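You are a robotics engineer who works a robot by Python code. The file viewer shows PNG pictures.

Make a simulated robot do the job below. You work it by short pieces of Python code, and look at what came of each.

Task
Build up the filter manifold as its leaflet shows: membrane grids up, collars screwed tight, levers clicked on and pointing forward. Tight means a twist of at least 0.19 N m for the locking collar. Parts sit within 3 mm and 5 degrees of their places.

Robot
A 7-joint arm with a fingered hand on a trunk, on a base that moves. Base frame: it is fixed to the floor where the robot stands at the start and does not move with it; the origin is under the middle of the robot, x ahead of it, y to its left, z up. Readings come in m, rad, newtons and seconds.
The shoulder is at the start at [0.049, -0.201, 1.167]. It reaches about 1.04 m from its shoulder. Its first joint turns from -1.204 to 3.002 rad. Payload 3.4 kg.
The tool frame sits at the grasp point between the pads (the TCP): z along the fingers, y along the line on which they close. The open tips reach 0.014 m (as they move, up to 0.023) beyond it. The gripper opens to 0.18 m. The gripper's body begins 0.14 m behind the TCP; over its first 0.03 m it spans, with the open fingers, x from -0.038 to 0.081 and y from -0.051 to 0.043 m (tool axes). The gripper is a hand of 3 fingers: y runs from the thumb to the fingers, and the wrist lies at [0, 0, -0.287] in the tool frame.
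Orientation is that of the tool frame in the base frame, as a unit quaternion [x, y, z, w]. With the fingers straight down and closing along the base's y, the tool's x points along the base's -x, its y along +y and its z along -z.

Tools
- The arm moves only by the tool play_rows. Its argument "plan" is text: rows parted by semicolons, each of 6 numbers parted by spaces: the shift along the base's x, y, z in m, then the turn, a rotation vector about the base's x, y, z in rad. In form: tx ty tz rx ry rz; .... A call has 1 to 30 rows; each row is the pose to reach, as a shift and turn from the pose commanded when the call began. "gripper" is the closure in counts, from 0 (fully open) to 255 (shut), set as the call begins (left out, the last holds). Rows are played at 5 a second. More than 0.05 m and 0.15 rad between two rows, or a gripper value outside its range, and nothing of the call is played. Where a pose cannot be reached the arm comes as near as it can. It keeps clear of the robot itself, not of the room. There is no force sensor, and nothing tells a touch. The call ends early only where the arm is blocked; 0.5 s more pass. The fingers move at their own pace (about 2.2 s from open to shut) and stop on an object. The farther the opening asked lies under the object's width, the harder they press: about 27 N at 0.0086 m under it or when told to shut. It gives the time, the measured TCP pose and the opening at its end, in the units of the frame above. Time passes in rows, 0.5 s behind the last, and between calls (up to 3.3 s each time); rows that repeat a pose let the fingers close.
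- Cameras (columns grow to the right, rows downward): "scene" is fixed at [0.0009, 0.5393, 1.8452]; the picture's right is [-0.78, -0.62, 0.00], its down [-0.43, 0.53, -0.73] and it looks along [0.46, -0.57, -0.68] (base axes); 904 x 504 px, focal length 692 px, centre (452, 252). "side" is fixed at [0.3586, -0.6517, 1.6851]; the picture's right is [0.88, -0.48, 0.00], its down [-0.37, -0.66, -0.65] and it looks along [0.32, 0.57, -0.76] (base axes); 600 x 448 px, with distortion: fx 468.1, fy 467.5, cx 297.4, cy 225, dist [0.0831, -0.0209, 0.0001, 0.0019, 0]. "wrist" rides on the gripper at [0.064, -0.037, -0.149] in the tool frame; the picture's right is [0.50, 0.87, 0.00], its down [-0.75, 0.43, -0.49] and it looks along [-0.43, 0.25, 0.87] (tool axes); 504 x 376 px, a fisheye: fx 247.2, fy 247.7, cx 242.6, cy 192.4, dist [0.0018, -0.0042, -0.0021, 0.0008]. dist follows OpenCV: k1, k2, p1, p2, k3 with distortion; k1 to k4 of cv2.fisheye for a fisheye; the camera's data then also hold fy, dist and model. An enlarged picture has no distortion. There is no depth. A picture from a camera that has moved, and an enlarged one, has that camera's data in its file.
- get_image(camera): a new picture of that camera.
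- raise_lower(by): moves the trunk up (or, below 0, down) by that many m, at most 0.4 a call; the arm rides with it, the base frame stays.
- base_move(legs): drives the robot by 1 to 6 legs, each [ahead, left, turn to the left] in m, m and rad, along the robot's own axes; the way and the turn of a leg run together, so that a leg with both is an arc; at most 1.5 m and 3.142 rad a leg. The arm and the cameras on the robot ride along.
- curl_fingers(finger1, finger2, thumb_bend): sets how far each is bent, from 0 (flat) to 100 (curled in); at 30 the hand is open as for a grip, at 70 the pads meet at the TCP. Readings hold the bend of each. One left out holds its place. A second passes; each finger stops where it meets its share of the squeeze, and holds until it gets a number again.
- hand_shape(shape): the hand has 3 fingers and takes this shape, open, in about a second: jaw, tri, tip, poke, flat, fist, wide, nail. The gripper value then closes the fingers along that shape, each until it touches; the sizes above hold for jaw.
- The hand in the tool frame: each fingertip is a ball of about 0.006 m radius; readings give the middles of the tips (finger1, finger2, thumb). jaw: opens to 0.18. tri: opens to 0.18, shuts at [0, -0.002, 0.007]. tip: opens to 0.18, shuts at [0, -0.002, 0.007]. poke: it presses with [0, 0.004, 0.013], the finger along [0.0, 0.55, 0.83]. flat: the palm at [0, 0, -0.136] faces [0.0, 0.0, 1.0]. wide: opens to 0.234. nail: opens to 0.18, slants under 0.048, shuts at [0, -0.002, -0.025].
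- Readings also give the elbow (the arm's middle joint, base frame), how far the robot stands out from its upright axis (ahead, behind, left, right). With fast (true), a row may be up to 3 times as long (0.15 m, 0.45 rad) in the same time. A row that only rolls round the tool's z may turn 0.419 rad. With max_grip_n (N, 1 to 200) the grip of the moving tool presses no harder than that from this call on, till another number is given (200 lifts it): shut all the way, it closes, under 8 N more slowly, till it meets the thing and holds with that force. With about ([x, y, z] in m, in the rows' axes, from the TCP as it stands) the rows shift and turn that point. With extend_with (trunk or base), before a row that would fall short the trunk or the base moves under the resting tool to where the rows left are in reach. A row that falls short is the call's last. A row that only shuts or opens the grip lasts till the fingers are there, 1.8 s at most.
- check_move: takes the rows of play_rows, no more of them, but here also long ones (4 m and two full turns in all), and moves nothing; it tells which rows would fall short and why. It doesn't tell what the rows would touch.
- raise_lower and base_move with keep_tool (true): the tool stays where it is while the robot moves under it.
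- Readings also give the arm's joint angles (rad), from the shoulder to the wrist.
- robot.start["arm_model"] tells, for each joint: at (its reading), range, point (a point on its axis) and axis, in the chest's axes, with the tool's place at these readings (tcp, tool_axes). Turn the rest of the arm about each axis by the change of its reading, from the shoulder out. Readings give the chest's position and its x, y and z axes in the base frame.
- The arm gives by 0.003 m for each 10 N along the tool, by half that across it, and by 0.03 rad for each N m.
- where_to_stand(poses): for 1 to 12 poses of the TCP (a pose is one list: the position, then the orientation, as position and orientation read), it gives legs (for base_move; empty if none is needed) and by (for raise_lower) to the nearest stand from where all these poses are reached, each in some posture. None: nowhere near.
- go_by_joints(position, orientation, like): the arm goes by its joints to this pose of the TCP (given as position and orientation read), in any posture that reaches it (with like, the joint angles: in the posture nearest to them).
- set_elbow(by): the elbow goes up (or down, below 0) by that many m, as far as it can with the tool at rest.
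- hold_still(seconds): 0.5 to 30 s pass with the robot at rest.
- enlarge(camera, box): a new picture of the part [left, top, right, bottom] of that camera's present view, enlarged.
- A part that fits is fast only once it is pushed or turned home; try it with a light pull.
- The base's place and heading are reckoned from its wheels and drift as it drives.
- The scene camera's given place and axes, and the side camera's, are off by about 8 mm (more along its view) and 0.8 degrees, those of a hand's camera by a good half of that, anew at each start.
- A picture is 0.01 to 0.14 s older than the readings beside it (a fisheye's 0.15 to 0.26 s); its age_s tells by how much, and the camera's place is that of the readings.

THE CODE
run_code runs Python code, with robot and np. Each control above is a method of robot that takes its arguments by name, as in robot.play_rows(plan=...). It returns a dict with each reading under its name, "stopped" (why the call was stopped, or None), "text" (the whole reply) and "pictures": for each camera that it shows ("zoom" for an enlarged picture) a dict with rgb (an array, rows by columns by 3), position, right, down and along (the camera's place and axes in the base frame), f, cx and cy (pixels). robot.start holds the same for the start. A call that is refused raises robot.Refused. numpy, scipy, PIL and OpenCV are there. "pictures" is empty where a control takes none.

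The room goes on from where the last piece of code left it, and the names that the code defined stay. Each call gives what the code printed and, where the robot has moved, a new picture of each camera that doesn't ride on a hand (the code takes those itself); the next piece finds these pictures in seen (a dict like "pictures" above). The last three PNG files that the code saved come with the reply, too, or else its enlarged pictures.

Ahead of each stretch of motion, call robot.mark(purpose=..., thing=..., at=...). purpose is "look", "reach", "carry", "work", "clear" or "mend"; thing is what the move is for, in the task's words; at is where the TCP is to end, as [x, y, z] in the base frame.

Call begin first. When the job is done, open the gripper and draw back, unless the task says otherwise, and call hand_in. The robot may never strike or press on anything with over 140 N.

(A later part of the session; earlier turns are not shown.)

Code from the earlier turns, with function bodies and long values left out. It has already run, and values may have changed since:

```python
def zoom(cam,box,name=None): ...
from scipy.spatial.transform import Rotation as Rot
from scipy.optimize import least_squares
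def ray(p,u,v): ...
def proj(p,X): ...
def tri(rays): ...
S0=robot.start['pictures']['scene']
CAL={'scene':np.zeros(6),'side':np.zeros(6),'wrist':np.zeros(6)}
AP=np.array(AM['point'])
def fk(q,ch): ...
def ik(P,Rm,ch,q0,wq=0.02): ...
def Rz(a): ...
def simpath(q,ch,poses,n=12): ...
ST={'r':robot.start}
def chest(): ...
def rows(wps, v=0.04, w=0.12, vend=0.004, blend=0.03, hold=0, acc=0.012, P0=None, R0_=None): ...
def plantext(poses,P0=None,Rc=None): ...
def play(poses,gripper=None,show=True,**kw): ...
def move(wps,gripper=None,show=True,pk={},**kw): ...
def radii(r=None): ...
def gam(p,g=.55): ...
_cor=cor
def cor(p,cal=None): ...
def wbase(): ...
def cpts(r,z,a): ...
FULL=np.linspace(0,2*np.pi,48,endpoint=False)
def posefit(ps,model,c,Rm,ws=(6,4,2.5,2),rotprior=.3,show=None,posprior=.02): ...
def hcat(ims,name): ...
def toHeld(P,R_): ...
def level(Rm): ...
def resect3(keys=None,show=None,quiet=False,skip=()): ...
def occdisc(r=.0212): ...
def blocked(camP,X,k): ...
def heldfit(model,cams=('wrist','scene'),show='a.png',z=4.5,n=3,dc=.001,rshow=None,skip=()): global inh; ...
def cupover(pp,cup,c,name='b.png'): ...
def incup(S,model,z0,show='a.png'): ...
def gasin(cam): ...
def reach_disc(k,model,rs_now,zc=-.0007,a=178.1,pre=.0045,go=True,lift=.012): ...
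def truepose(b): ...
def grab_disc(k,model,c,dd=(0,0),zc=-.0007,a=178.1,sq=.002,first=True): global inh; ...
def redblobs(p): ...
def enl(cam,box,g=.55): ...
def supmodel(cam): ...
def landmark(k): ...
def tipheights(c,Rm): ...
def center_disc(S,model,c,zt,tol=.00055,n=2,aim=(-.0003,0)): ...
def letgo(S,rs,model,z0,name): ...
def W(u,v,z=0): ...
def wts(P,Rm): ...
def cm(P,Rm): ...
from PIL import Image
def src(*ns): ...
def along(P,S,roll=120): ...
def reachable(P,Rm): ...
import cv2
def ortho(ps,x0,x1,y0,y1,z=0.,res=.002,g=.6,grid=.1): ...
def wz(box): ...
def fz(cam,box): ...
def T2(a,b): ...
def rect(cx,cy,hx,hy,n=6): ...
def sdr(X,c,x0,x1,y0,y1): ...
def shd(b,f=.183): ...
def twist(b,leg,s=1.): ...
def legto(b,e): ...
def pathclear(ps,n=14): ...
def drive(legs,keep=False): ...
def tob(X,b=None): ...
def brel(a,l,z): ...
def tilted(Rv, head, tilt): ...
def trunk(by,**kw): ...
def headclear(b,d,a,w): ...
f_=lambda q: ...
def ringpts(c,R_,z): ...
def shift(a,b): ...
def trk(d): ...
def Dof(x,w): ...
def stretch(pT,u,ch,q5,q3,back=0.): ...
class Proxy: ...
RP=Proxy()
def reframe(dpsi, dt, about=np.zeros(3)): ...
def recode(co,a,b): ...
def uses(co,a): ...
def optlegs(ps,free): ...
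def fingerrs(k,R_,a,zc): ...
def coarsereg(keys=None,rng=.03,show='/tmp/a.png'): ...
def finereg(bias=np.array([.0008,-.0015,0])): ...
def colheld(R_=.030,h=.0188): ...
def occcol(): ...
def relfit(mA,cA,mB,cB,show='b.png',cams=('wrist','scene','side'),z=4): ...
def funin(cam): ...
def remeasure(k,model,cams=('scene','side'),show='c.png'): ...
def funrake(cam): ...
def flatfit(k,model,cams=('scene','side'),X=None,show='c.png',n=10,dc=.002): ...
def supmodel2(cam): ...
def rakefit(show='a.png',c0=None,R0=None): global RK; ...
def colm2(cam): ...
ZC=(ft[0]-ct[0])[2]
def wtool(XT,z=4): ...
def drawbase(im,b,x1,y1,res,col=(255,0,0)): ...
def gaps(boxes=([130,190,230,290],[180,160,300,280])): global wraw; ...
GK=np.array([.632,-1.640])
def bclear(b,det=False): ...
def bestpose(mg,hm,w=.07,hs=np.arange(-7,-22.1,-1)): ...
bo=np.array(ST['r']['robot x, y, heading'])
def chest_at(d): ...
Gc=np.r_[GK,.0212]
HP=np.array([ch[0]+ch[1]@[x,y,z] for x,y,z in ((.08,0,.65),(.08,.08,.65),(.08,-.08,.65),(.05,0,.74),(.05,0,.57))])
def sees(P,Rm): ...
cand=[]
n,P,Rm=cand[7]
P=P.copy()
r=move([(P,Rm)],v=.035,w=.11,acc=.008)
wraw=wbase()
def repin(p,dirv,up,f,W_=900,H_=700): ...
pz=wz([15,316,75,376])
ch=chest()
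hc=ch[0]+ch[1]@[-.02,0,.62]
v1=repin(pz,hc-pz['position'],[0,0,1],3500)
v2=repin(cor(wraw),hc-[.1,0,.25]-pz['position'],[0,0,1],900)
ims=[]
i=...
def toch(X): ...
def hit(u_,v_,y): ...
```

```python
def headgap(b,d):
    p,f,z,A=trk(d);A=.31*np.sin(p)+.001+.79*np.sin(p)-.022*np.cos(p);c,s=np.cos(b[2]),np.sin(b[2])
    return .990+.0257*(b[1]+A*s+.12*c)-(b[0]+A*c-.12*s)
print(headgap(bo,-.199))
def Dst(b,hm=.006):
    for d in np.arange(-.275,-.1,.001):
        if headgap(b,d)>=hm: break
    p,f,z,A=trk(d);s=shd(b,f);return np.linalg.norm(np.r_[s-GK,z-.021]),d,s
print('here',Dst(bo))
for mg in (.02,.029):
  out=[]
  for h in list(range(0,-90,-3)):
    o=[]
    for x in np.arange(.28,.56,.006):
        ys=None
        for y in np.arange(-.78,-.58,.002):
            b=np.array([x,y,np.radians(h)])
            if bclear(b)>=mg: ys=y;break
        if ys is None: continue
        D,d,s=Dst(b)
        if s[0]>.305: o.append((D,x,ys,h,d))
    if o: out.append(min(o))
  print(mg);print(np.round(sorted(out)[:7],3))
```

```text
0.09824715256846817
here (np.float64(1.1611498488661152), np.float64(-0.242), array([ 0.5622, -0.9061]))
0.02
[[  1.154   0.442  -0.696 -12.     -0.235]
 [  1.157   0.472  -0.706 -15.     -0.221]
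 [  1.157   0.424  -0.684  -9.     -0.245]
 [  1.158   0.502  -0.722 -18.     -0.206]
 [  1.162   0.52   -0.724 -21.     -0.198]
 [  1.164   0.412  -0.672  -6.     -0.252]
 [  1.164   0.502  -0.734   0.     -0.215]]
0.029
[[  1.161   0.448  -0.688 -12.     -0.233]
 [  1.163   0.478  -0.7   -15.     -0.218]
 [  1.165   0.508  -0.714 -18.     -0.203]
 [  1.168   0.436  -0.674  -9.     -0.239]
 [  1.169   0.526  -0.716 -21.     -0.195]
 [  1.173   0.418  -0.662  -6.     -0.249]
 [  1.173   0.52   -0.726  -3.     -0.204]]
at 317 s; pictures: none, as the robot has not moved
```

```python
ch=chest();q0=np.array(ST['r']['joint angles']);sh0=ch[0]+ch[1]@AP[1]
a_=np.radians(290);pT=np.array([.03*np.cos(a_),.03*np.sin(a_),.0912])
chs=chest_at(-.236);sh=chs[0]+chs[1]@AP[1]
u=Gc+[0,0,.045]-sh;u/=np.linalg.norm(u);qs,L_=stretch(pT,u,chs,1.57,-1.6)
if qs[6]>0:
    qs[6]=-1.92;qs,L_=qs,L_
Ps,Rs,_=fk(qs,chs);print(np.round(qs,2),L_,Ps+Rs@pT)
Ppre=Ps-u*.02+[0,0,.037];qpre,e_=ik(Ppre,Rs,ch,qs+[0,0,0,.3,0,0,0],.005);print(np.round(qpre,2),e_)
way=[]
for s in np.linspace(0,1,9)[1:]:
    q=q0+(qpre-q0)*s;q[4]=q0[4]+(qpre[4]-q0[4])*min(1,s*1.15);P_,R_,J=fk(q,ch);way.append((P_,R_));print(round(s,2),'tcp',P_.round(2),'end',(P_+R_[:,2]*.09).round(2),'z',R_[:,2].round(2),'elbow',J[3].round(2),'wrist',J[5].round(2))
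q=simpath(q0,ch,[(str(i),*w_) for i,w_ in enumerate(way)],n=4)
print(RP.check_move(plan=plantext(way))['text'].split('\nfingertips')[0][:300])
```

```text
[ 0.74  0.76 -1.61  0.26  1.57 -0.   -1.92] 1.130861506055468 [ 0.632  -1.64    0.0662]
[ 0.39  0.85 -0.75  0.57  0.4  -0.19 -1.41] 0.0001242067674810607
0.12 tcp [ 0.82 -1.3   0.6 ] end [ 0.87 -1.23  0.56] z [ 0.55  0.68 -0.48] elbow [ 0.47 -1.28  0.97] wrist [ 0.66 -1.49  0.74]
0.25 tcp [ 0.87 -1.34  0.55] end [ 0.93 -1.3   0.5 ] z [ 0.65  0.52 -0.55] elbow [ 0.49 -1.29  0.93] wrist [ 0.69 -1.49  0.71]
0.38 tcp [ 0.91 -1.4   0.49] end [ 0.98 -1.37  0.44] z [ 0.73  0.32 -0.61] elbow [ 0.5  -1.28  0.89] wrist [ 0.7  -1.49  0.66]
0.5 tcp [ 0.92 -1.45  0.43] end [ 0.99 -1.44  0.37] z [ 0.75  0.11 -0.65] elbow [ 0.51 -1.27  0.84] wrist [ 0.7  -1.48  0.62]
0.62 tcp [ 0.9  -1.51  0.37] end [ 0.96 -1.51  0.31] z [ 0.71 -0.1  -0.7 ] elbow [ 0.52 -1.25  0.8 ] wrist [ 0.7  -1.48  0.57]
0.75 tcp [ 0.84 -1.55  0.31] end [ 0.89 -1.57  0.24] z [ 0.58 -0.3  -0.76] elbow [ 0.51 -1.23  0.76] wrist [ 0.67 -1.46  0.52]
0.88 tcp [ 0.75 -1.57  0.24] end [ 0.78 -1.6   0.17] z [ 0.38 -0.44 -0.81] elbow [ 0.51 -1.21  0.72] wrist [ 0.64 -1.44  0.47]
1.0 tcp [ 0.63 -1.56  0.18] end [ 0.64 -1.6   0.11] z [ 0.11 -0.51 -0.85] elbow [ 0.5  -1.18  0.69] wrist [ 0.6  -1.41  0.43]
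   0 [ 0.94  1.66 -1.5   1.27  0.09  1.27 -1.42] 0.0 [ 0.47 -1.28  0.97]
   1 [ 0.95  1.55 -1.5   1.17  0.16  1.06 -1.43] 0.0 [ 0.49 -1.29  0.93]
   2 [ 0.93  1.45 -1.49  1.09  0.28  0.85 -1.47] 0.0 [ 0.51 -1.28  0.89]
   3 [ 0.88  1.35 -1.46  1.01  0.45  0.64 -1.53] 0.0 [ 0.52 -1.28  0.86]
   4 [ 0.78  1.25 -1.37  0.95  0.65  0.42 -1.62] 0.0 [ 0.53 -1.26  0.82]
   5 [ 0.62  1.14 -1.14  0.87  0.82  0.18 -1.77] 0.0 [ 0.52 -1.24  0.78]
   6 [ 0.43  0.96 -0.73  0.74  0.7  -0.07 -1.8 ] 0.001 [ 0.51 -1.21  0.72]
   7 [ 0.36  0.8  -0.51  0.58  0.44 -0.25 -1.67] 0.001 [ 0.5  -1.17  0.68]
every row is in reach
at 317 s; pictures: scene, side
```

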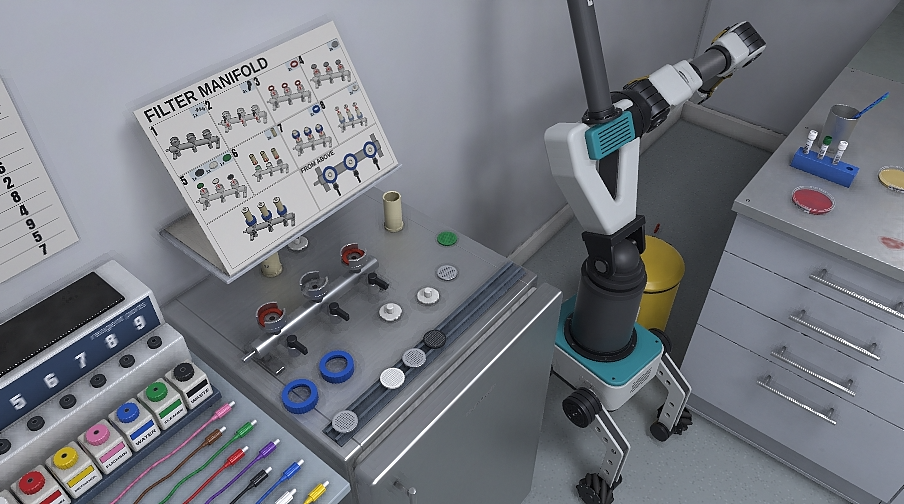

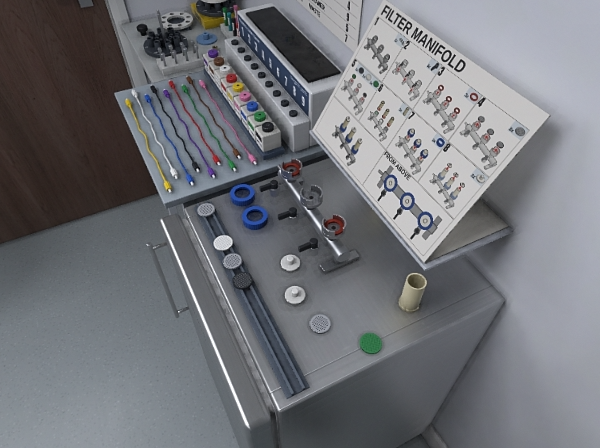

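```python
Ppre=Ps-u*.012+[0,0,.037]
ps_=rows([(Ppre+[0,.03,.06],Rs),(Ppre,Rs)],v=.04,w=.12,acc=.008,vend=.003,blend=.04)
print(len(ps_));q=q0.copy()
for i,(P_,R_) in enumerate(ps_):
    q,e_=ik(P_,R_,ch,q,.03);J=fk(q,ch)[2]
    if i%2==0 or i==len(ps_)-1: print(i,'end',(P_+R_[:,2]*.09).round(2),'wrist',J[5].round(2),'elbow',J[3].round(2),np.round(q,2),round(e_,3))
print(RP.check_move(plan=plantext(ps_))['text'].split('\nfingertips')[0][:300])
```

```text
23
0 end [ 0.8  -1.19  0.62] wrist [ 0.63 -1.49  0.77] elbow [ 0.45 -1.28  1.  ] [ 0.92  1.77 -1.54  1.35  0.07  1.47 -1.44] 0.0
2 end [ 0.79 -1.21  0.59] wrist [ 0.6  -1.49  0.76] elbow [ 0.44 -1.28  1.01] [ 0.91  1.79 -1.6   1.38  0.13  1.37 -1.46] 0.0
4 end [ 0.78 -1.26  0.53] wrist [ 0.57 -1.48  0.74] elbow [ 0.44 -1.27  1.01] [ 0.89  1.81 -1.7   1.43  0.25  1.18 -1.5 ] 0.0
6 end [ 0.77 -1.31  0.47] wrist [ 0.54 -1.46  0.72] elbow [ 0.43 -1.27  1.01] [ 0.9   1.81 -1.79  1.49  0.41  0.94 -1.55] 0.0
8 end [ 0.75 -1.36  0.4 ] wrist [ 0.52 -1.44  0.69] elbow [ 0.43 -1.27  1.  ] [ 0.94  1.79 -1.87  1.56  0.62  0.69 -1.64] 0.0
10 end [ 0.73 -1.41  0.34] wrist [ 0.52 -1.42  0.65] elbow [ 0.44 -1.28  0.98] [ 1.04  1.74 -1.97  1.62  0.96  0.43 -1.87] 0.0
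12 end [ 0.71 -1.46  0.29] wrist [ 0.53 -1.4   0.61] elbow [ 0.46 -1.28  0.95] [ 1.11  1.65 -1.94  1.62  1.81  0.21 -2.56] 0.003
14 end [ 0.68 -1.51  0.23] wrist [ 0.55 -1.39  0.56] elbow [ 0.53 -1.29  0.91] [ 1.65  1.43 -2.57  1.42  2.55  0.26 -3.  ] 0.033
16 end [ 0.65 -1.56  0.18] wrist [ 0.57 -1.39  0.51] elbow [ 0.6  -1.27  0.85] [ 1.43  1.16 -2.57  1.17  2.86  0.33 -2.92] 0.083
18 end [ 0.64 -1.59  0.14] wrist [ 0.58 -1.41  0.46] elbow [ 0.63 -1.23  0.78] [ 1.21  0.96 -2.57  0.85  2.86  0.24 -2.65] 0.137
20 end [ 0.64 -1.6   0.11] wrist [ 0.6  -1.41  0.43] elbow [ 0.62 -1.19  0.72] [ 1.04  0.82 -2.57  0.57  2.86  0.14 -2.5 ] 0.01
22 end [ 0.64 -1.61  0.1 ] wrist [ 0.6  -1.41  0.42] elbow [ 0.6  -1.17  0.7 ] [ 0.92  0.78 -2.4   0.4   2.71  0.06 -2.42] 0.001
would fall short: row 15, 16, 17, 18, 19, 20, 21, 22, 23 (row 15: joint 1 at its end (1 is at the shoulder); short by 0.013 m and 0.035 rad; another posture of the arm reaches the last pose; with extend_with the robot looks for a place from which the rows are in reach)
at 317 s; pictures: scene, side
```

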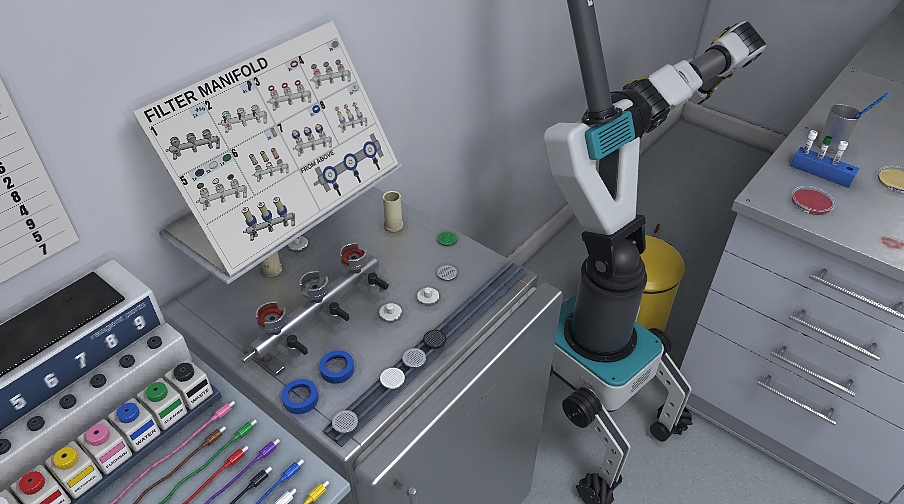

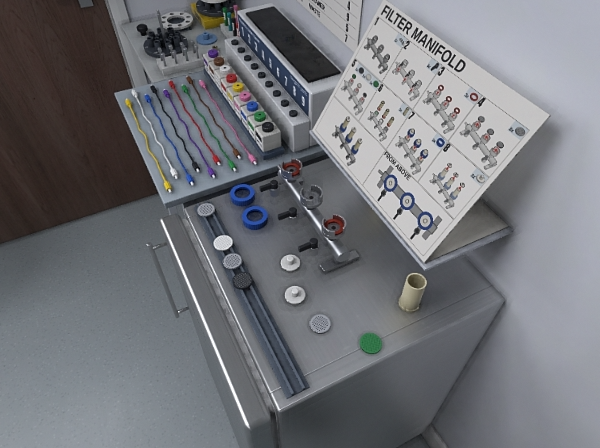

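```python
def q124(X,pT_,q,ch):
    def f(x):
        qq=q.copy();qq[[0,1,3]]=x;P_,R_,_=fk(qq,ch);return P_+R_@pT_-X
    s=least_squares(f,q[[0,1,3]],bounds=([-1.1,-.4,.27],[2.9,2.5,2.5]));qq=q.copy();qq[[0,1,3]]=s.x;return qq
E0=ST['cP']+ST['cR']@pT;E1=Ppre+Rs@pT
def mkpath(q6e=.12,q5m=1.3):
    way=[];q=q0.copy()
    for s in np.linspace(0,1,11)[1:]:
        q[2]=q0[2]+(-1.6-q0[2])*s;q[4]=np.interp(s,[0,.6,1],[q0[4],q5m,1.57]);q[5]=np.interp(s,[0,.6,1],[q0[5],.55,q6e]);q[6]=q0[6]+(-1.92-q0[6])*s
        q=q124(E0+(E1-E0)*s+[0,-.05*np.sin(np.pi*s),0],pT,q,ch);way.append(fk(q,ch)[:2])
    return way,q
way,qe=mkpath();print(np.round(qe,2))
ps_=rows(way,v=.04,w=.12,acc=.008,vend=.003,blend=.02);print(len(ps_));q=q0.copy()
for i,(P_,R_) in enumerate(ps_):
    q,e_=ik(P_,R_,ch,q,.03);J=fk(q,ch)[2]
    if i%3==0 or i==len(ps_)-1: print(i,'end',(P_+R_[:,2]*.09).round(2),'wrist',J[5].round(2),'elbow',J[3].round(2),np.round(q,2),round(e_,3))
print(RP.check_move(plan=plantext(ps_))['text'].split('\nfingertips')[0][:300])
```

```text
[ 0.64  0.89 -1.6   0.46  1.57  0.12 -1.92]
23
0 end [ 0.79 -1.19  0.62] wrist [ 0.62 -1.49  0.77] elbow [ 0.45 -1.28  1.  ] [ 0.92  1.78 -1.54  1.35  0.07  1.47 -1.44] 0.0
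3 end [ 0.78 -1.23  0.58] wrist [ 0.58 -1.49  0.76] elbow [ 0.44 -1.27  1.02] [ 0.89  1.83 -1.64  1.39  0.18  1.34 -1.43] 0.0
6 end [ 0.76 -1.31  0.51] wrist [ 0.52 -1.48  0.74] elbow [ 0.43 -1.27  1.03] [ 0.89  1.85 -1.78  1.46  0.39  1.08 -1.44] 0.0
9 end [ 0.74 -1.39  0.42] wrist [ 0.49 -1.46  0.7 ] elbow [ 0.43 -1.27  1.01] [ 0.93  1.8  -1.91  1.51  0.69  0.79 -1.51] 0.0
12 end [ 0.71 -1.46  0.33] wrist [ 0.49 -1.44  0.63] elbow [ 0.45 -1.28  0.96] [ 0.99  1.67 -2.01  1.49  1.16  0.55 -1.67] 0.0
15 end [ 0.68 -1.53  0.23] wrist [ 0.51 -1.45  0.55] elbow [ 0.5  -1.28  0.88] [ 0.94  1.41 -2.02  1.22  1.52  0.42 -1.83] 0.0
18 end [ 0.65 -1.58  0.14] wrist [ 0.54 -1.45  0.47] elbow [ 0.54 -1.24  0.78] [ 0.85  1.13 -2.01  0.85  1.8   0.29 -1.95] 0.0
21 end [ 0.64 -1.6   0.1 ] wrist [ 0.55 -1.43  0.43] elbow [ 0.56 -1.2   0.71] [ 0.75  0.9  -1.99  0.51  1.87  0.2  -1.93] 0.001
22 end [ 0.64 -1.61  0.1 ] wrist [ 0.55 -1.43  0.43] elbow [ 0.55 -1.19  0.7 ] [ 0.73  0.87 -1.98  0.45  1.8   0.2  -1.84] 0.002
every row is in reach
at 317 s; pictures: scene, side
```

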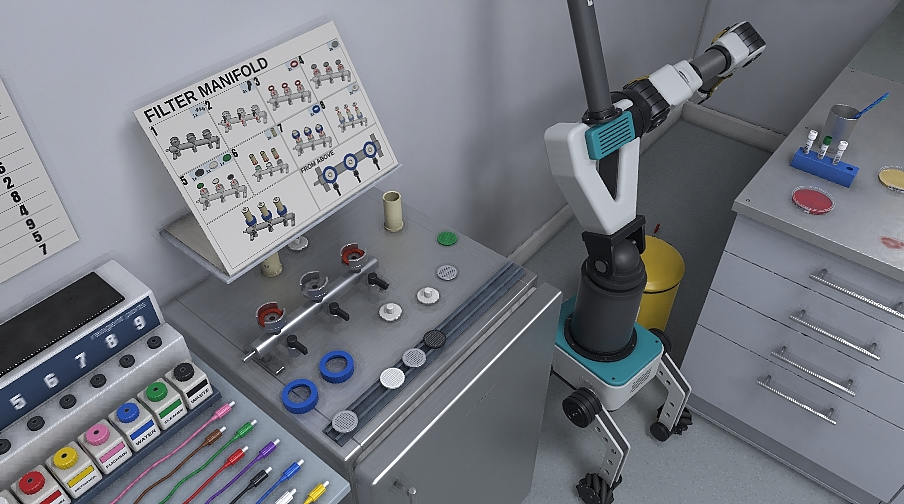

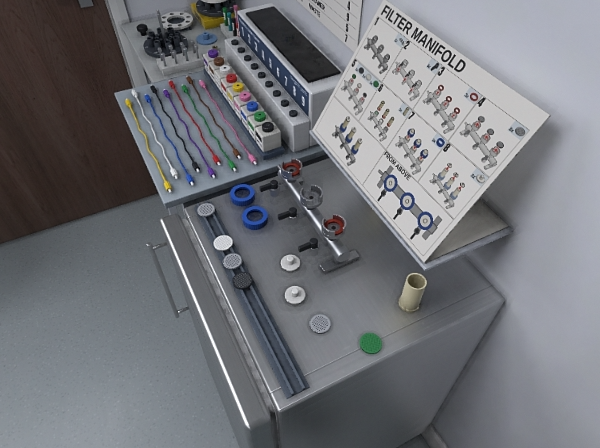

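```python
RP.mark(purpose='mend',thing='gasket on the floor, with the funnel as a rake',at=ps_[-1][0])
r=play(ps_);print(r['elbow'],r['stands out'],r['trunk travel left (down, up)'],r['chest position'],radii());rakefit()
wraw=wbase();Image.fromarray(gam(wraw,.7)).resize((1008,752),Image.LANCZOS).save('/tmp/b.png')
```

```text
t 322.0 stop None P [ 0.6174 -1.5664  0.1762] open 0.0242 bend [63.0, 62.0, 63.0] q [0.78, 0.9, -2.04, 0.52, 1.95, 0.21, -1.97] | err mm [-0.3 -2.4 -2.2] deg [ 0.4  -0.12  0.13]
[0.5594, -1.1959, 0.7111] [0.471, 0.289, 0.271, 0.876] [-0.076, 0.466] [0.5504, -0.7088, 0.9698] (array([0.0229, 0.0237, 0.0217]), array([0.0072, 0.008 , 0.007 ]))
t 322.0 top [-1.6  0.7  3. ] axis [2.3 0.7] tips below rim [5.2 4.4 3.8] (79, 0.91)
at 322 s; pictures: scene, side, a.png, b.png
```

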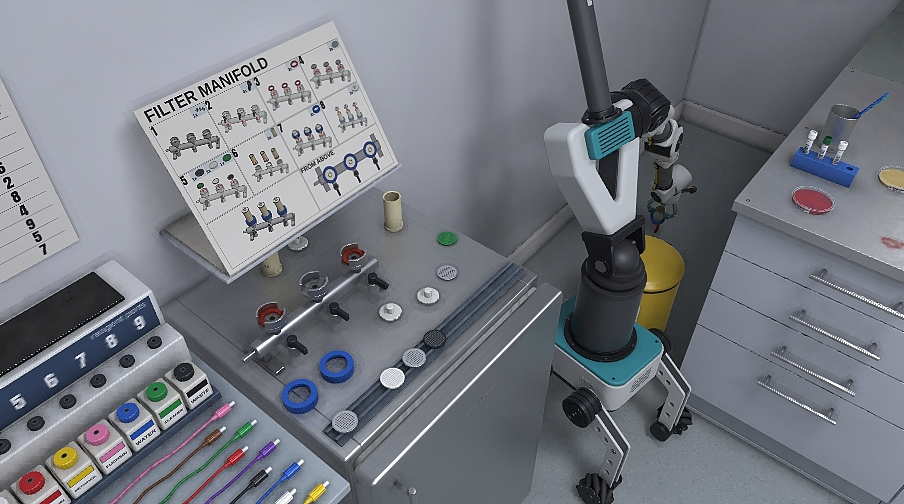

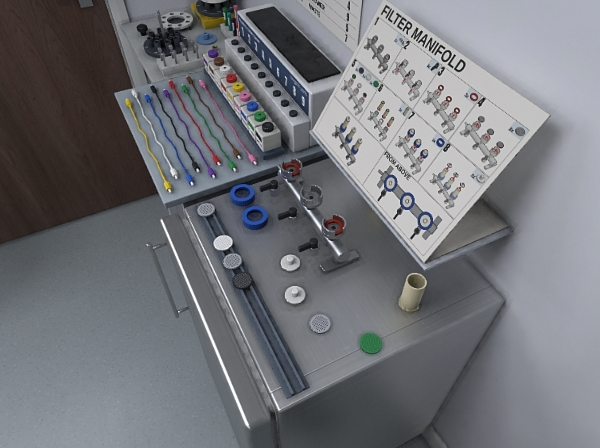

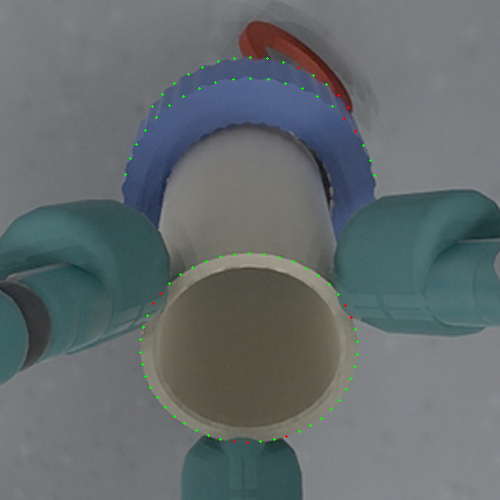

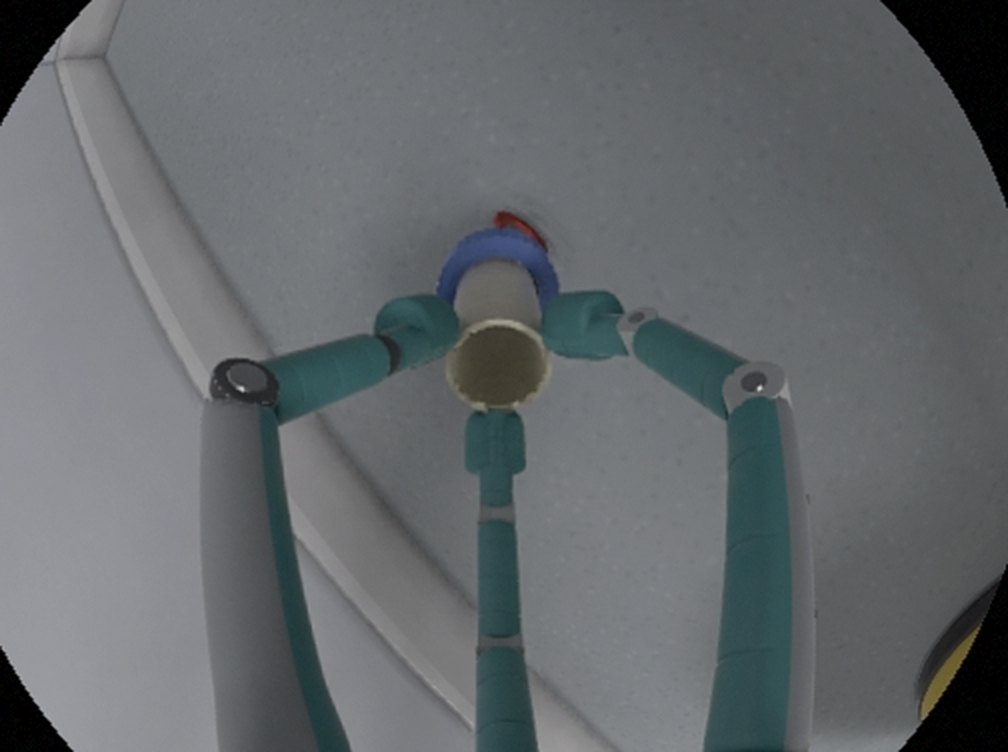

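```python
def wworld(X,z=6):
    # wrist picture placed by the commanded/read tool pose and the fixed mount
    p=wtool(ST['R'].T@(np.array(X)-ST['P']),z);p=_cor(p,CAL);p['position']=ST['P']+ST['R']@p['position']
    for k in('right','down','along'): p[k]=ST['R']@p[k]
    return p
def colworld():
    c,Rm=RK;Rw=ST['R']@Rm;return ST['P']+ST['R']@c-Rw[:,2]*(ZC+.0188),Rw   # centre of the collar's open end; Rw z points to the hand
def cylmask(p,c,Rm,R_,z0,z1,Ri=0,k=4):
    H_,W_=p['rgb'].shape[:2];t=np.linspace(0,2*np.pi,72,endpoint=False);ring=lambda r,z:proj(p,c+np.c_[r*np.cos(t),r*np.sin(t),np.full(72,z)]@Rm.T)
    m=np.zeros((H_,W_),np.uint8);S_=16
    cv2.fillConvexPoly(m,np.round(cv2.convexHull(np.r_[ring(R_,z0),ring(R_,z1)].astype(np.float32))[:,0]*S_).astype(np.int32),255,cv2.LINE_AA,4)
    if Ri:
        a=np.zeros_like(m);b=np.zeros_like(m)
        cv2.fillConvexPoly(a,np.round(ring(Ri,z0)*S_).astype(np.int32),255,cv2.LINE_AA,4);cv2.fillConvexPoly(b,np.round(ring(Ri,z1)*S_).astype(np.int32),255,cv2.LINE_AA,4);m=m-np.minimum(np.minimum(a,b),m)
    return m/255.
def colours(p):
    a=cv2.GaussianBlur(p['rgb'].astype(np.float32),(0,0),.7)+1;s=a.sum(2)
    red=np.clip(((a[...,0]-a[...,1])/s-.03)/.26,0,1);blue=np.clip(((a[...,2]-a[...,0])/s-.05)/.12,0,1);teal=((a[...,1]-a[...,0])/s>.07)&(np.abs(a[...,1]-a[...,2])/s<.06)
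    return red,blue*~teal,teal
def ringR(yaw,lean=0): return Rz(yaw)@Rot.from_rotvec([0,np.pi/2+np.radians(lean),0]).as_matrix()
cw,Rw=colworld();print('collar end',cw.round(4),Rw[:,2].round(3))
pw=wworld(Gc,6);psn=fz('scene',[630,198,690,232])
hcat([gam(pw,.6),gam(psn,.5)],'/tmp/a.png');print(psn['f'])
```

```text
collar end [ 0.6356 -1.6065  0.096 ] [-0.182  0.449  0.875]
10263.3
at 322 s; pictures: a.png
```

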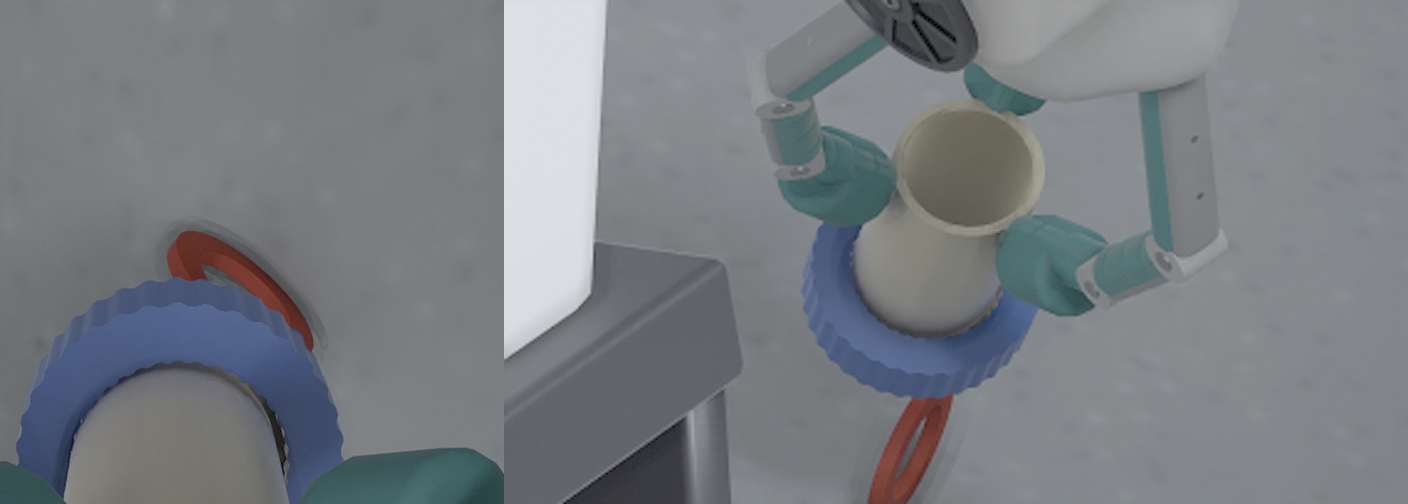

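```python
def measring(g0,yaw0=0.,lean0=0.,show='/tmp/a.png'):
    cw,Rw=colworld();top=ST['P']+ST['R']@RK[0]
    pw=wworld(g0,6);u_,v_=proj(cor(S0),(np.array(g0)+top)/2+[-.004,-.018,0])[0];raw=zoom('scene',[int(u_-40),int(v_-23),int(u_+40),int(v_+22)]);raw['cam']='scene'
    def model(cam):
        a=FULL[np.cos(FULL-np.arctan2(cam[1],cam[0]))>.1];return [cpts(.019,0,FULL),cpts(.0298,-ZC,a),cpts(.0298,-ZC-.0188,a)]
    # coarse shift by the blue blob, then edges
    ps=cor(raw);red,blue,teal=colours(ps);yy,xx=np.nonzero(blue>.6);m=cylmask(ps,cw,Rw,.030,0,.0188);y2,x2=np.nonzero(m>.5)
    dist=np.linalg.norm(cw-ps['position'])*.95;d0=(ps['right']*((xx.min()+xx.max())-(x2.min()+x2.max()))/2+ps['down']*(yy.max()-y2.max()))*dist/ps['f']
    o=posefit([raw],model,top+d0,Rw,ws=(5,3,2),rotprior=1e-4,posprior=.003,show='b.png');sft=o[0]-top;ps['position']=ps['position']-sft
    D=[]
    for p in (pw,ps):
        red,blue,teal=colours(p);occ=cv2.dilate(((cylmask(p,cw,Rw,.0305,0,.0188)>.1)|teal|(cylmask(p,cw,Rw,.0195,0,.088)>.1)).astype(np.uint8),np.ones((5,5),np.uint8))>0;D.append((p,red,~occ))
    def f(x,sg):
        out=[]
        for p,red,ok in D:
            m=cylmask(p,x[:3],ringR(x[3]*100,x[4]*100),.02115,-.0021,.0021,.01397);out.append(cv2.GaussianBlur(((m-red)*ok).astype(np.float32),(0,0),sg)[::2,::2].ravel())
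        return np.concatenate(out)
    x=np.r_[g0,yaw0/100,lean0/100]
    for sg in (14,6,2,1):
        for it in range(4):
            r0=f(x,sg);st=np.array([.0003]*3+[.01,.01])*max(1,sg/3);J=np.stack([(f(x+np.eye(5)[i]*st[i],sg)-f(x-np.eye(5)[i]*st[i],sg))/2 for i in range(5)],1)
            lam=np.diag([1e-3]*3+[1e-2,1e3 if lean0==0 else 1e-2])*(J**2).sum(0).mean()*.1;x=x-np.linalg.solve(J.T@J+lam,J.T@r0)*st
    ims=[]
    for p,red,ok in D:
        i=gam(p,.55);m=cylmask(p,x[:3],ringR(x[3]*100,x[4]*100),.02115,-.0021,.0021,.01397);cs,_=cv2.findContours((m>.5).astype(np.uint8),cv2.RETR_LIST,cv2.CHAIN_APPROX_NONE);cv2.drawContours(i,cs,-1,(0,255,0),1);ims.append(i)
    hcat(ims,show);print('scene shift',(sft*1000).round(1),o[2],'ring',x[:3].round(4),'yaw %.1f lean %.1f'%(x[3]*100,x[4]*100));return x[:3],x[3]*100
Gc,gy=measring(Gc)
def reachreport(d):
    chs=chest_at(d);sh=chs[0]+chs[1]@AP[1];q=np.array(ST['r']['joint angles']);Pf,Rf,_=fk(q,chest());err=ST['P']-Pf
    cT=RK[0]-RK[1][:,2]*(ZC+.0188);a_=np.radians(290);pT=cT+np.array([np.cos(a_),np.sin(a_),0])*.029
    u=Gc+[0,0,.02]-sh;u/=np.linalg.norm(u);q,L_=stretch(pT,u,chs,1.57,-1.7);L_+=err@u
    print('d %.3f headgap %.3f L %.4f (fk err along %.4f) | beyond L: nearest %.4f top %.4f'%(d,headgap(bo,d)-.005,L_,err@u,np.linalg.norm(Gc-sh)-.0212-L_,np.linalg.norm(Gc+[0,0,.0212]-sh)-L_))
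for d in (-.236,-.242): reachreport(d)
```

```text
scene shift [  0.6  45.3 -38. ] (21, 0.52) ring [ 0.6375 -1.6367  0.0182] yaw 1.2 lean -0.1
d -0.236 headgap 0.014 L 1.1374 (fk err along 0.0066) | beyond L: nearest 0.0076 top 0.0124
d -0.242 headgap 0.001 L 1.1374 (fk err along 0.0066) | beyond L: nearest 0.0021 top 0.0069
at 322 s; pictures: b.png, a.png
```

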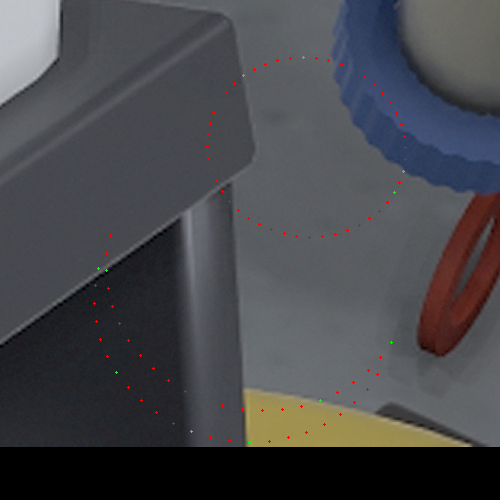

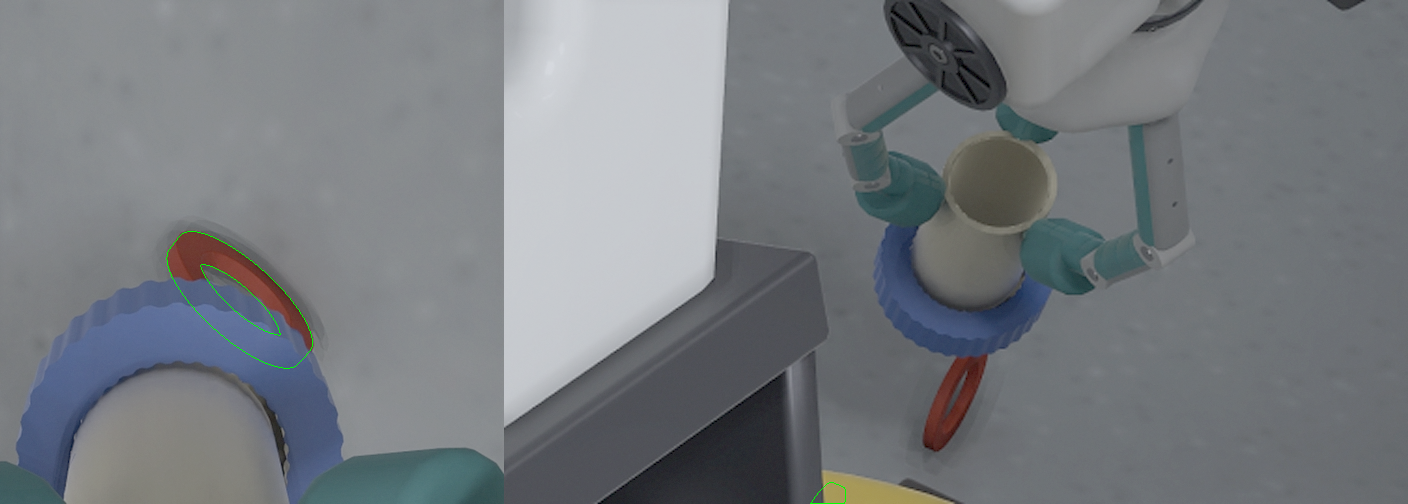

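```python
def colours(p):
    a=cv2.GaussianBlur(p['rgb'].astype(np.float32),(0,0),.7)+3;s=a.sum(2)
    red=np.clip(((a[...,0]-a[...,1])/s-.03)/.24,0,1);blue=np.clip(((a[...,2]-a[...,1])/s-.07)/.06,0,1)*(s>50);teal=((a[...,1]-a[...,0])/s>.07)&(np.abs(a[...,1]-a[...,2])/s<.06)
    b=(blue>.6).astype(np.uint8);n,lab,st,_=cv2.connectedComponentsWithStats(cv2.morphologyEx(b,cv2.MORPH_OPEN,np.ones((5,5),np.uint8)))
    if n>1: blue=blue*(lab==1+np.argmax(st[1:,4]))
    return red,blue,teal
Gc,gy=measring(np.array([.6375,-1.6367,.019]))
for d in (-.236,-.242): reachreport(d)
```

```text
scene shift [-16.3 -12.   -1.8] (85, 0.82) ring [ 0.6337 -1.6334  0.0278] yaw 1.7 lean -0.1
d -0.236 headgap 0.014 L 1.1374 (fk err along 0.0066) | beyond L: nearest -0.0023 top 0.0026
d -0.242 headgap 0.001 L 1.1374 (fk err along 0.0066) | beyond L: nearest -0.0077 top -0.0028
at 322 s; pictures: b.png, a.png
```

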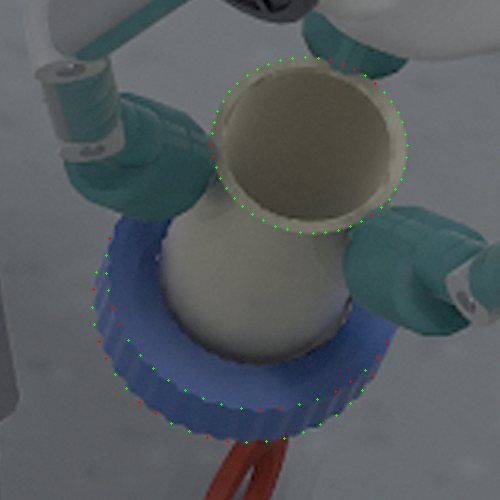

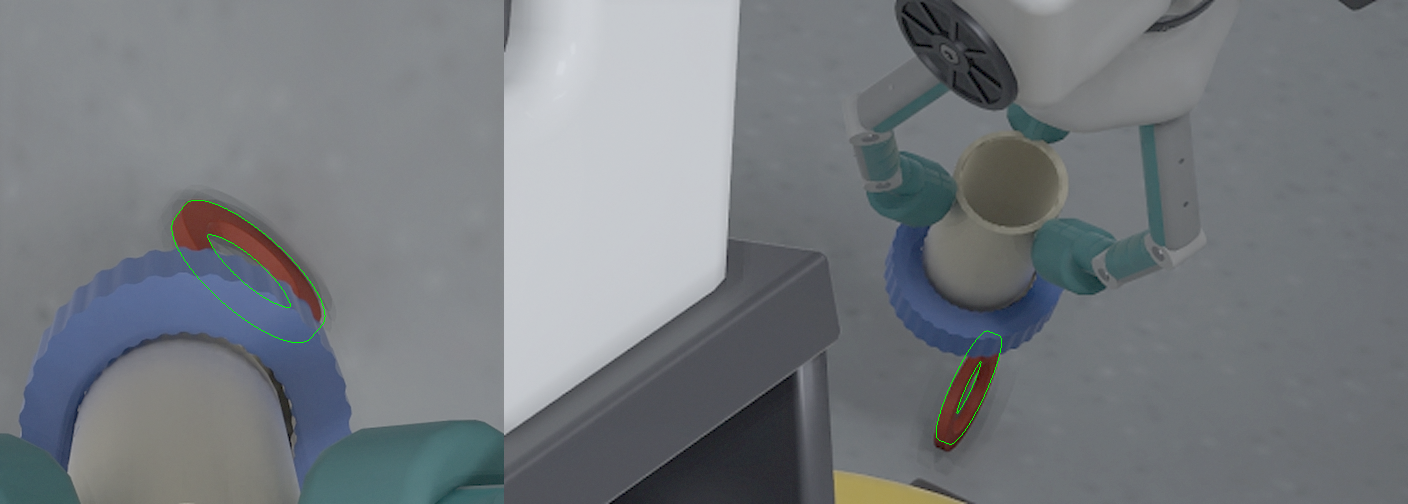

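```python
def fitview(p,g0,yaw,lean,ok,red,freeyaw=True,freedepth=False,freelean=False):
    a=(g0-p['position'])/np.linalg.norm(g0-p['position']);e1=np.cross(a,[0,0,1]);e1/=np.linalg.norm(e1);e2=np.cross(a,e1);Bm=np.array([e1,e2,a])
    def f(x,sg):
        m=cylmask(p,g0+x[:3]@Bm,ringR(yaw+x[3],lean+x[4]),.02115,-.0021,.0021,.01397);return cv2.GaussianBlur(((m-red)*ok).astype(np.float32),(0,0),sg)[::2,::2].ravel()
    x=np.zeros(5);fr=[0,1]+([2] if freedepth else [])+([3] if freeyaw else [])+([4] if freelean else [])
    for sg in (16,7,3,1.2):
        for it in range(4):
            ff=fr if sg<5 else [0,1];st=np.array([.0003,.0003,.002,1,1])*max(1,sg/3);r0=f(x,sg)
            J=np.stack([(f(x+np.eye(5)[i]*st[i],sg)-f(x-np.eye(5)[i]*st[i],sg))/2 for i in ff],1);H_=J.T@J
            x[ff]-=np.linalg.solve(H_+np.eye(len(ff))*H_.trace()*1e-3,J.T@r0)*st[ff]
    return g0+x[:3]@Bm,yaw+x[3],lean+x[4]
def measring(g0,yaw0=0.,show='/tmp/a.png'):
    g0=np.array(g0);cw,Rw=colworld();top=ST['P']+ST['R']@RK[0]
    pw=wworld(g0,6);u_,v_=proj(cor(S0),(g0+top)/2+[-.012,-.015,0])[0];raw=zoom('scene',[int(u_-36),int(v_-20),int(u_+36),int(v_+20)]);raw['cam']='scene'
    def model(cam):
        a=FULL[np.cos(FULL-np.arctan2(cam[1],cam[0]))>.1];return [cpts(.0298,-ZC,a),cpts(.0298,-ZC-.0188,a)]
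    ps=cor(raw);red,blue,teal=colours(ps);yy,xx=np.nonzero(blue>.6);m=cylmask(ps,cw,Rw,.030,0,.0188);y2,x2=np.nonzero(m>.5)
    dist=np.linalg.norm(cw-ps['position'])*.95;d0=(ps['right']*(xx.min()-x2.min())+ps['down']*(yy.max()-y2.max()))*dist/ps['f']
    o=posefit([raw],model,top+d0,Rw,ws=(4,3,2),rotprior=1e-4,posprior=.003,show='b.png');sft=o[0]-top;ps['position']=ps['position']-sft
    R_=[];ims=[]
    for p in (pw,ps):
        red,blue,teal=colours(p);occ=cv2.dilate(((cylmask(p,cw,Rw,.0305,0,.0188)>.1)|teal|(cylmask(p,cw,Rw,.0195,0,.088)>.1)).astype(np.uint8),np.ones((5,5),np.uint8))>0
        c,yw,_=fitview(p,g0,yaw0,0,~occ,red,freedepth=p is pw);R_.append((p['position'],(c-p['position'])/np.linalg.norm(c-p['position']),yw,c))
        i=gam(p,.55);m=cylmask(p,c,ringR(yw),.02115,-.0021,.0021,.01397);cs,_=cv2.findContours((m>.5).astype(np.uint8),cv2.RETR_LIST,cv2.CHAIN_APPROX_NONE);cv2.drawContours(i,cs,-1,(0,255,0),1);ims.append(i)
    X,e=tri([r_[:2] for r_ in R_]);hcat(ims,show)
    print('shift',(sft*1000).round(1),o[2],'| tri',X.round(4),'miss',np.round(np.array(e)*1000,1),'wrist only',R_[0][3].round(4),'yaws',round(R_[0][2],1),round(R_[1][2],1));return X,R_[0][2]
Gc,gy=measring([.636,-1.635,.021],1.)
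for d in (-.236,-.242): reachreport(d)
```

```text
shift [-16.7 -11.7  -1.3] (45, 0.64) | tri [ 0.6351 -1.6354  0.0231] miss [0.5 0.5] wrist only [ 0.6377 -1.637   0.0174] yaws 1.3 1.9
d -0.236 headgap 0.014 L 1.1374 (fk err along 0.0066) | beyond L: nearest 0.0027 top 0.0076
d -0.242 headgap 0.001 L 1.1374 (fk err along 0.0066) | beyond L: nearest -0.0027 top 0.0022
at 322 s; pictures: b.png, a.png
```

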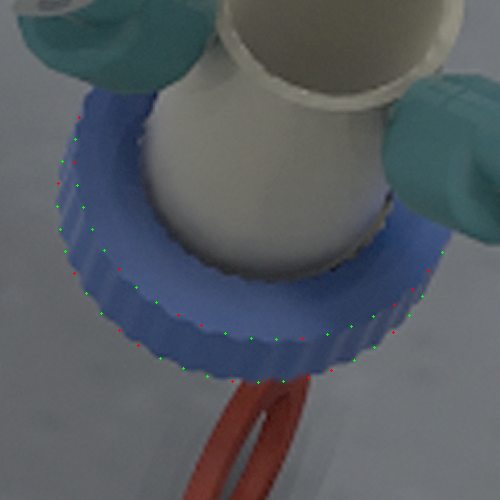

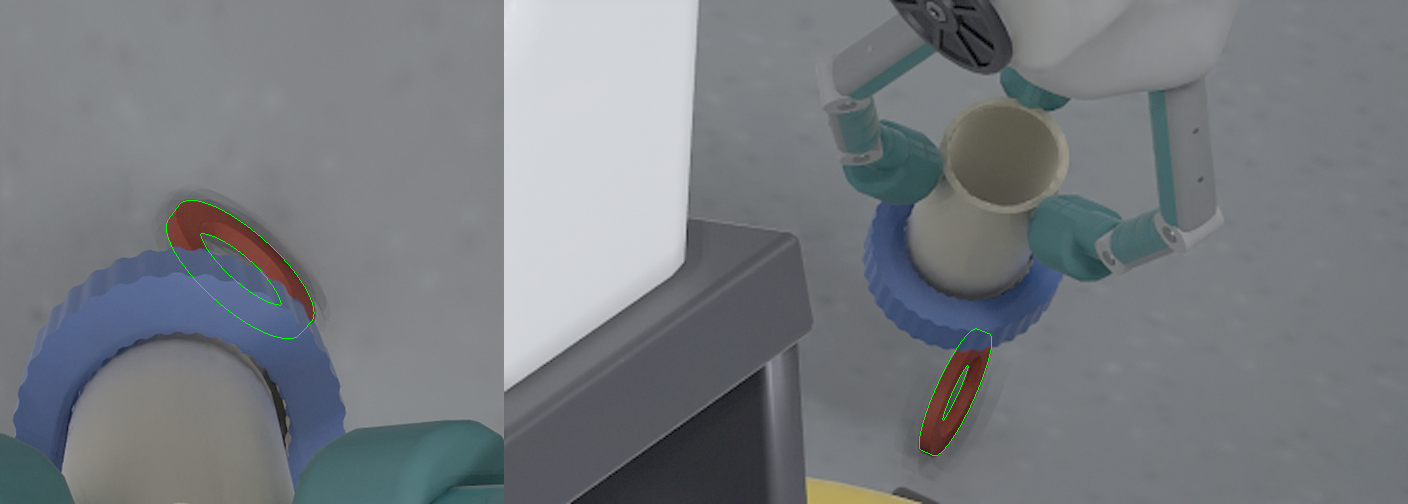

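```python
bo=np.array(ST['r']['robot x, y, heading']);e=np.array([.442,-.695,np.radians(-11.8)]);print(bclear(e,True),np.round(pathclear([bo,e])[0],3),headgap(e,-.199))
assert pathclear([bo,e])[0].min()>=.02
r=drive([legto(bo,e)]);bo=np.array(r['robot x, y, heading']);print(bclear(bo,True));rakefit(show='c.png')
GK=Gc[:2].copy();print(Dst(bo,.011))
Gc,gy=measring(Gc,1.3)
for d in (-.225,-.23,-.235,-.24): reachreport(d)
```

```text
{'cab': 0.12, 'bench': 0.046, 'plinth': 0.021, 'hand': 0.145, 'binw': 0.023, 'bin': 0.044, 'pedal': 0.028, 'wall': 0.232} [0.022 0.023 0.023 0.024 0.024 0.025 0.025 0.025 0.024 0.023 0.023 0.022 0.022 0.021] 0.084227037548535
t 324.5 stop stopped in leg 1: the robot was blocked (the scanner: something stands in the base's way); the commanded pose is now the measured one P [ 0.611  -1.5756  0.1754] open 0.0242 bend [63.0, 62.0, 63.0] q [0.78, 0.9, -2.04, 0.51, 1.94, 0.21, -1.97]
[0.4305, -0.6895, -0.189] [0.471, 0.288, 0.271, 0.876] [0.5551, -1.2057, 0.7106] [-0.076, 0.466] [0.5561, -0.7166, 0.9687]
{'cab': 0.126, 'bench': 0.039, 'plinth': 0.022, 'hand': 0.136, 'binw': 0.025, 'bin': 0.049, 'pedal': 0.02, 'wall': 0.246}
t 324.5 top [-1.5  0.7  2.9] axis [2.2 0.7] tips below rim [5.3 4.5 3.9] (78, 0.95)
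(np.float64(1.1540401440799357), np.float64(-0.239), array([ 0.5577, -0.9175]))
Traceback (most recent call last):
  File "code262", line 6, in <module>
    Gc,gy=measring(Gc,1.3)
          ~~~~~~~~^^^^^^^^
  File "code261", line 24, in measring
    c,yw,_=fitview(p,g0,yaw0,0,~occ,red,freedepth=p is pw);R_.append((p['position'],(c-p['position'])/np.linalg.norm(c-p['position']),yw,c))
           ~~~~~~~^^^^^^^^^^^^^^^^^^^^^^^^^^^^^^^^^^^^^^^^
  File "code261", line 11, in fitview
    x[ff]-=np.linalg.solve(H_+np.eye(len(ff))*H_.trace()*1e-3,J.T@r0)*st[ff]
           ~~~~~~~~~~~~~~~^^^^^^^^^^^^^^^^^^^^^^^^^^^^^^^^^^^^^^^^^^^
numpy.linalg.LinAlgError: Singular matrix
at 324 s; pictures: scene, side, c.png, b.png
```

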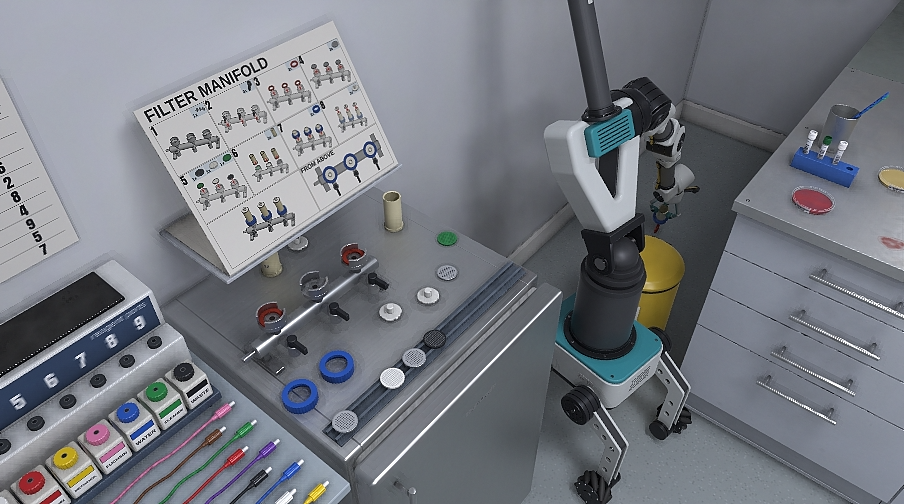

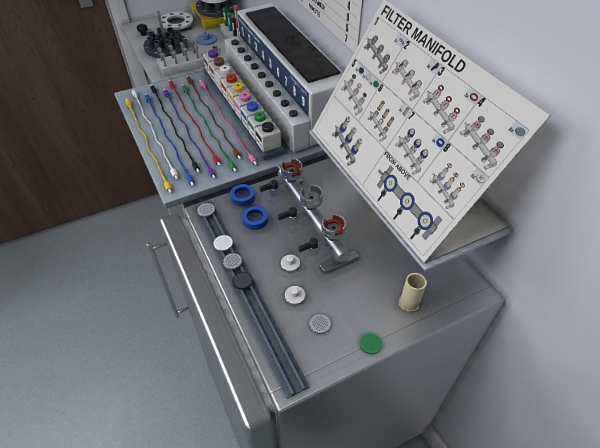

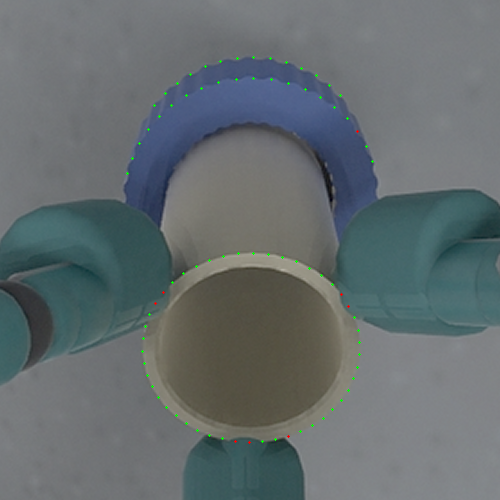

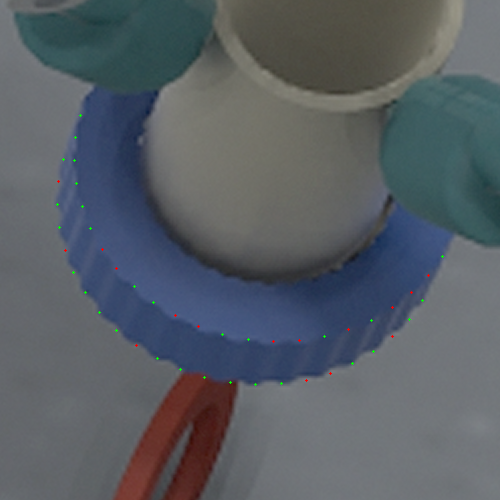

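```python
def headgaps():
    r=ST['r'];b=r['robot x, y, heading'];A=r['stands out'][0];g=.973-(b[0]+A*np.cos(b[2])-.1*np.sin(b[2]));return round(g,4),round(g+.037,4)
print(headgaps())
r=trunk(-.034);print('head gap (box, seen)',headgaps());rakefit(show='c.png')
cw,Rw=colworld();print(cw.round(4),Rw[:,2].round(3))
hcat([gam(wworld(Gc,5),.6),gam(fz('scene',[630,202,690,236]),.5)],'/tmp/a.png')
```

```text
(np.float64(0.0611), np.float64(0.0981))
t 325.7 stop None P [ 0.6107 -1.5752  0.1425] open 0.0242 bend [63.0, 62.0, 63.0] q [0.77, 0.97, -1.73, 0.6, 2.05, 0.16, -2.32]
out [0.53, 0.288, 0.271, 0.875] elbow [0.5551, -1.2205, 0.6901] [-0.042, 0.5] chest [ 0.147 -0.004  0.936] pitch 28.61 shoulder [ 0.554 -0.915  0.927]
head gap (box, seen) (np.float64(0.0031), np.float64(0.0401))
t 325.7 top [-1.5  0.7  3. ] axis [2.2 0.7] tips below rim [5.2 4.4 3.8] (80, 0.94)
[ 0.6286 -1.616   0.0626] [-0.179  0.456  0.872]
at 326 s; pictures: scene, side, c.png, a.png
```

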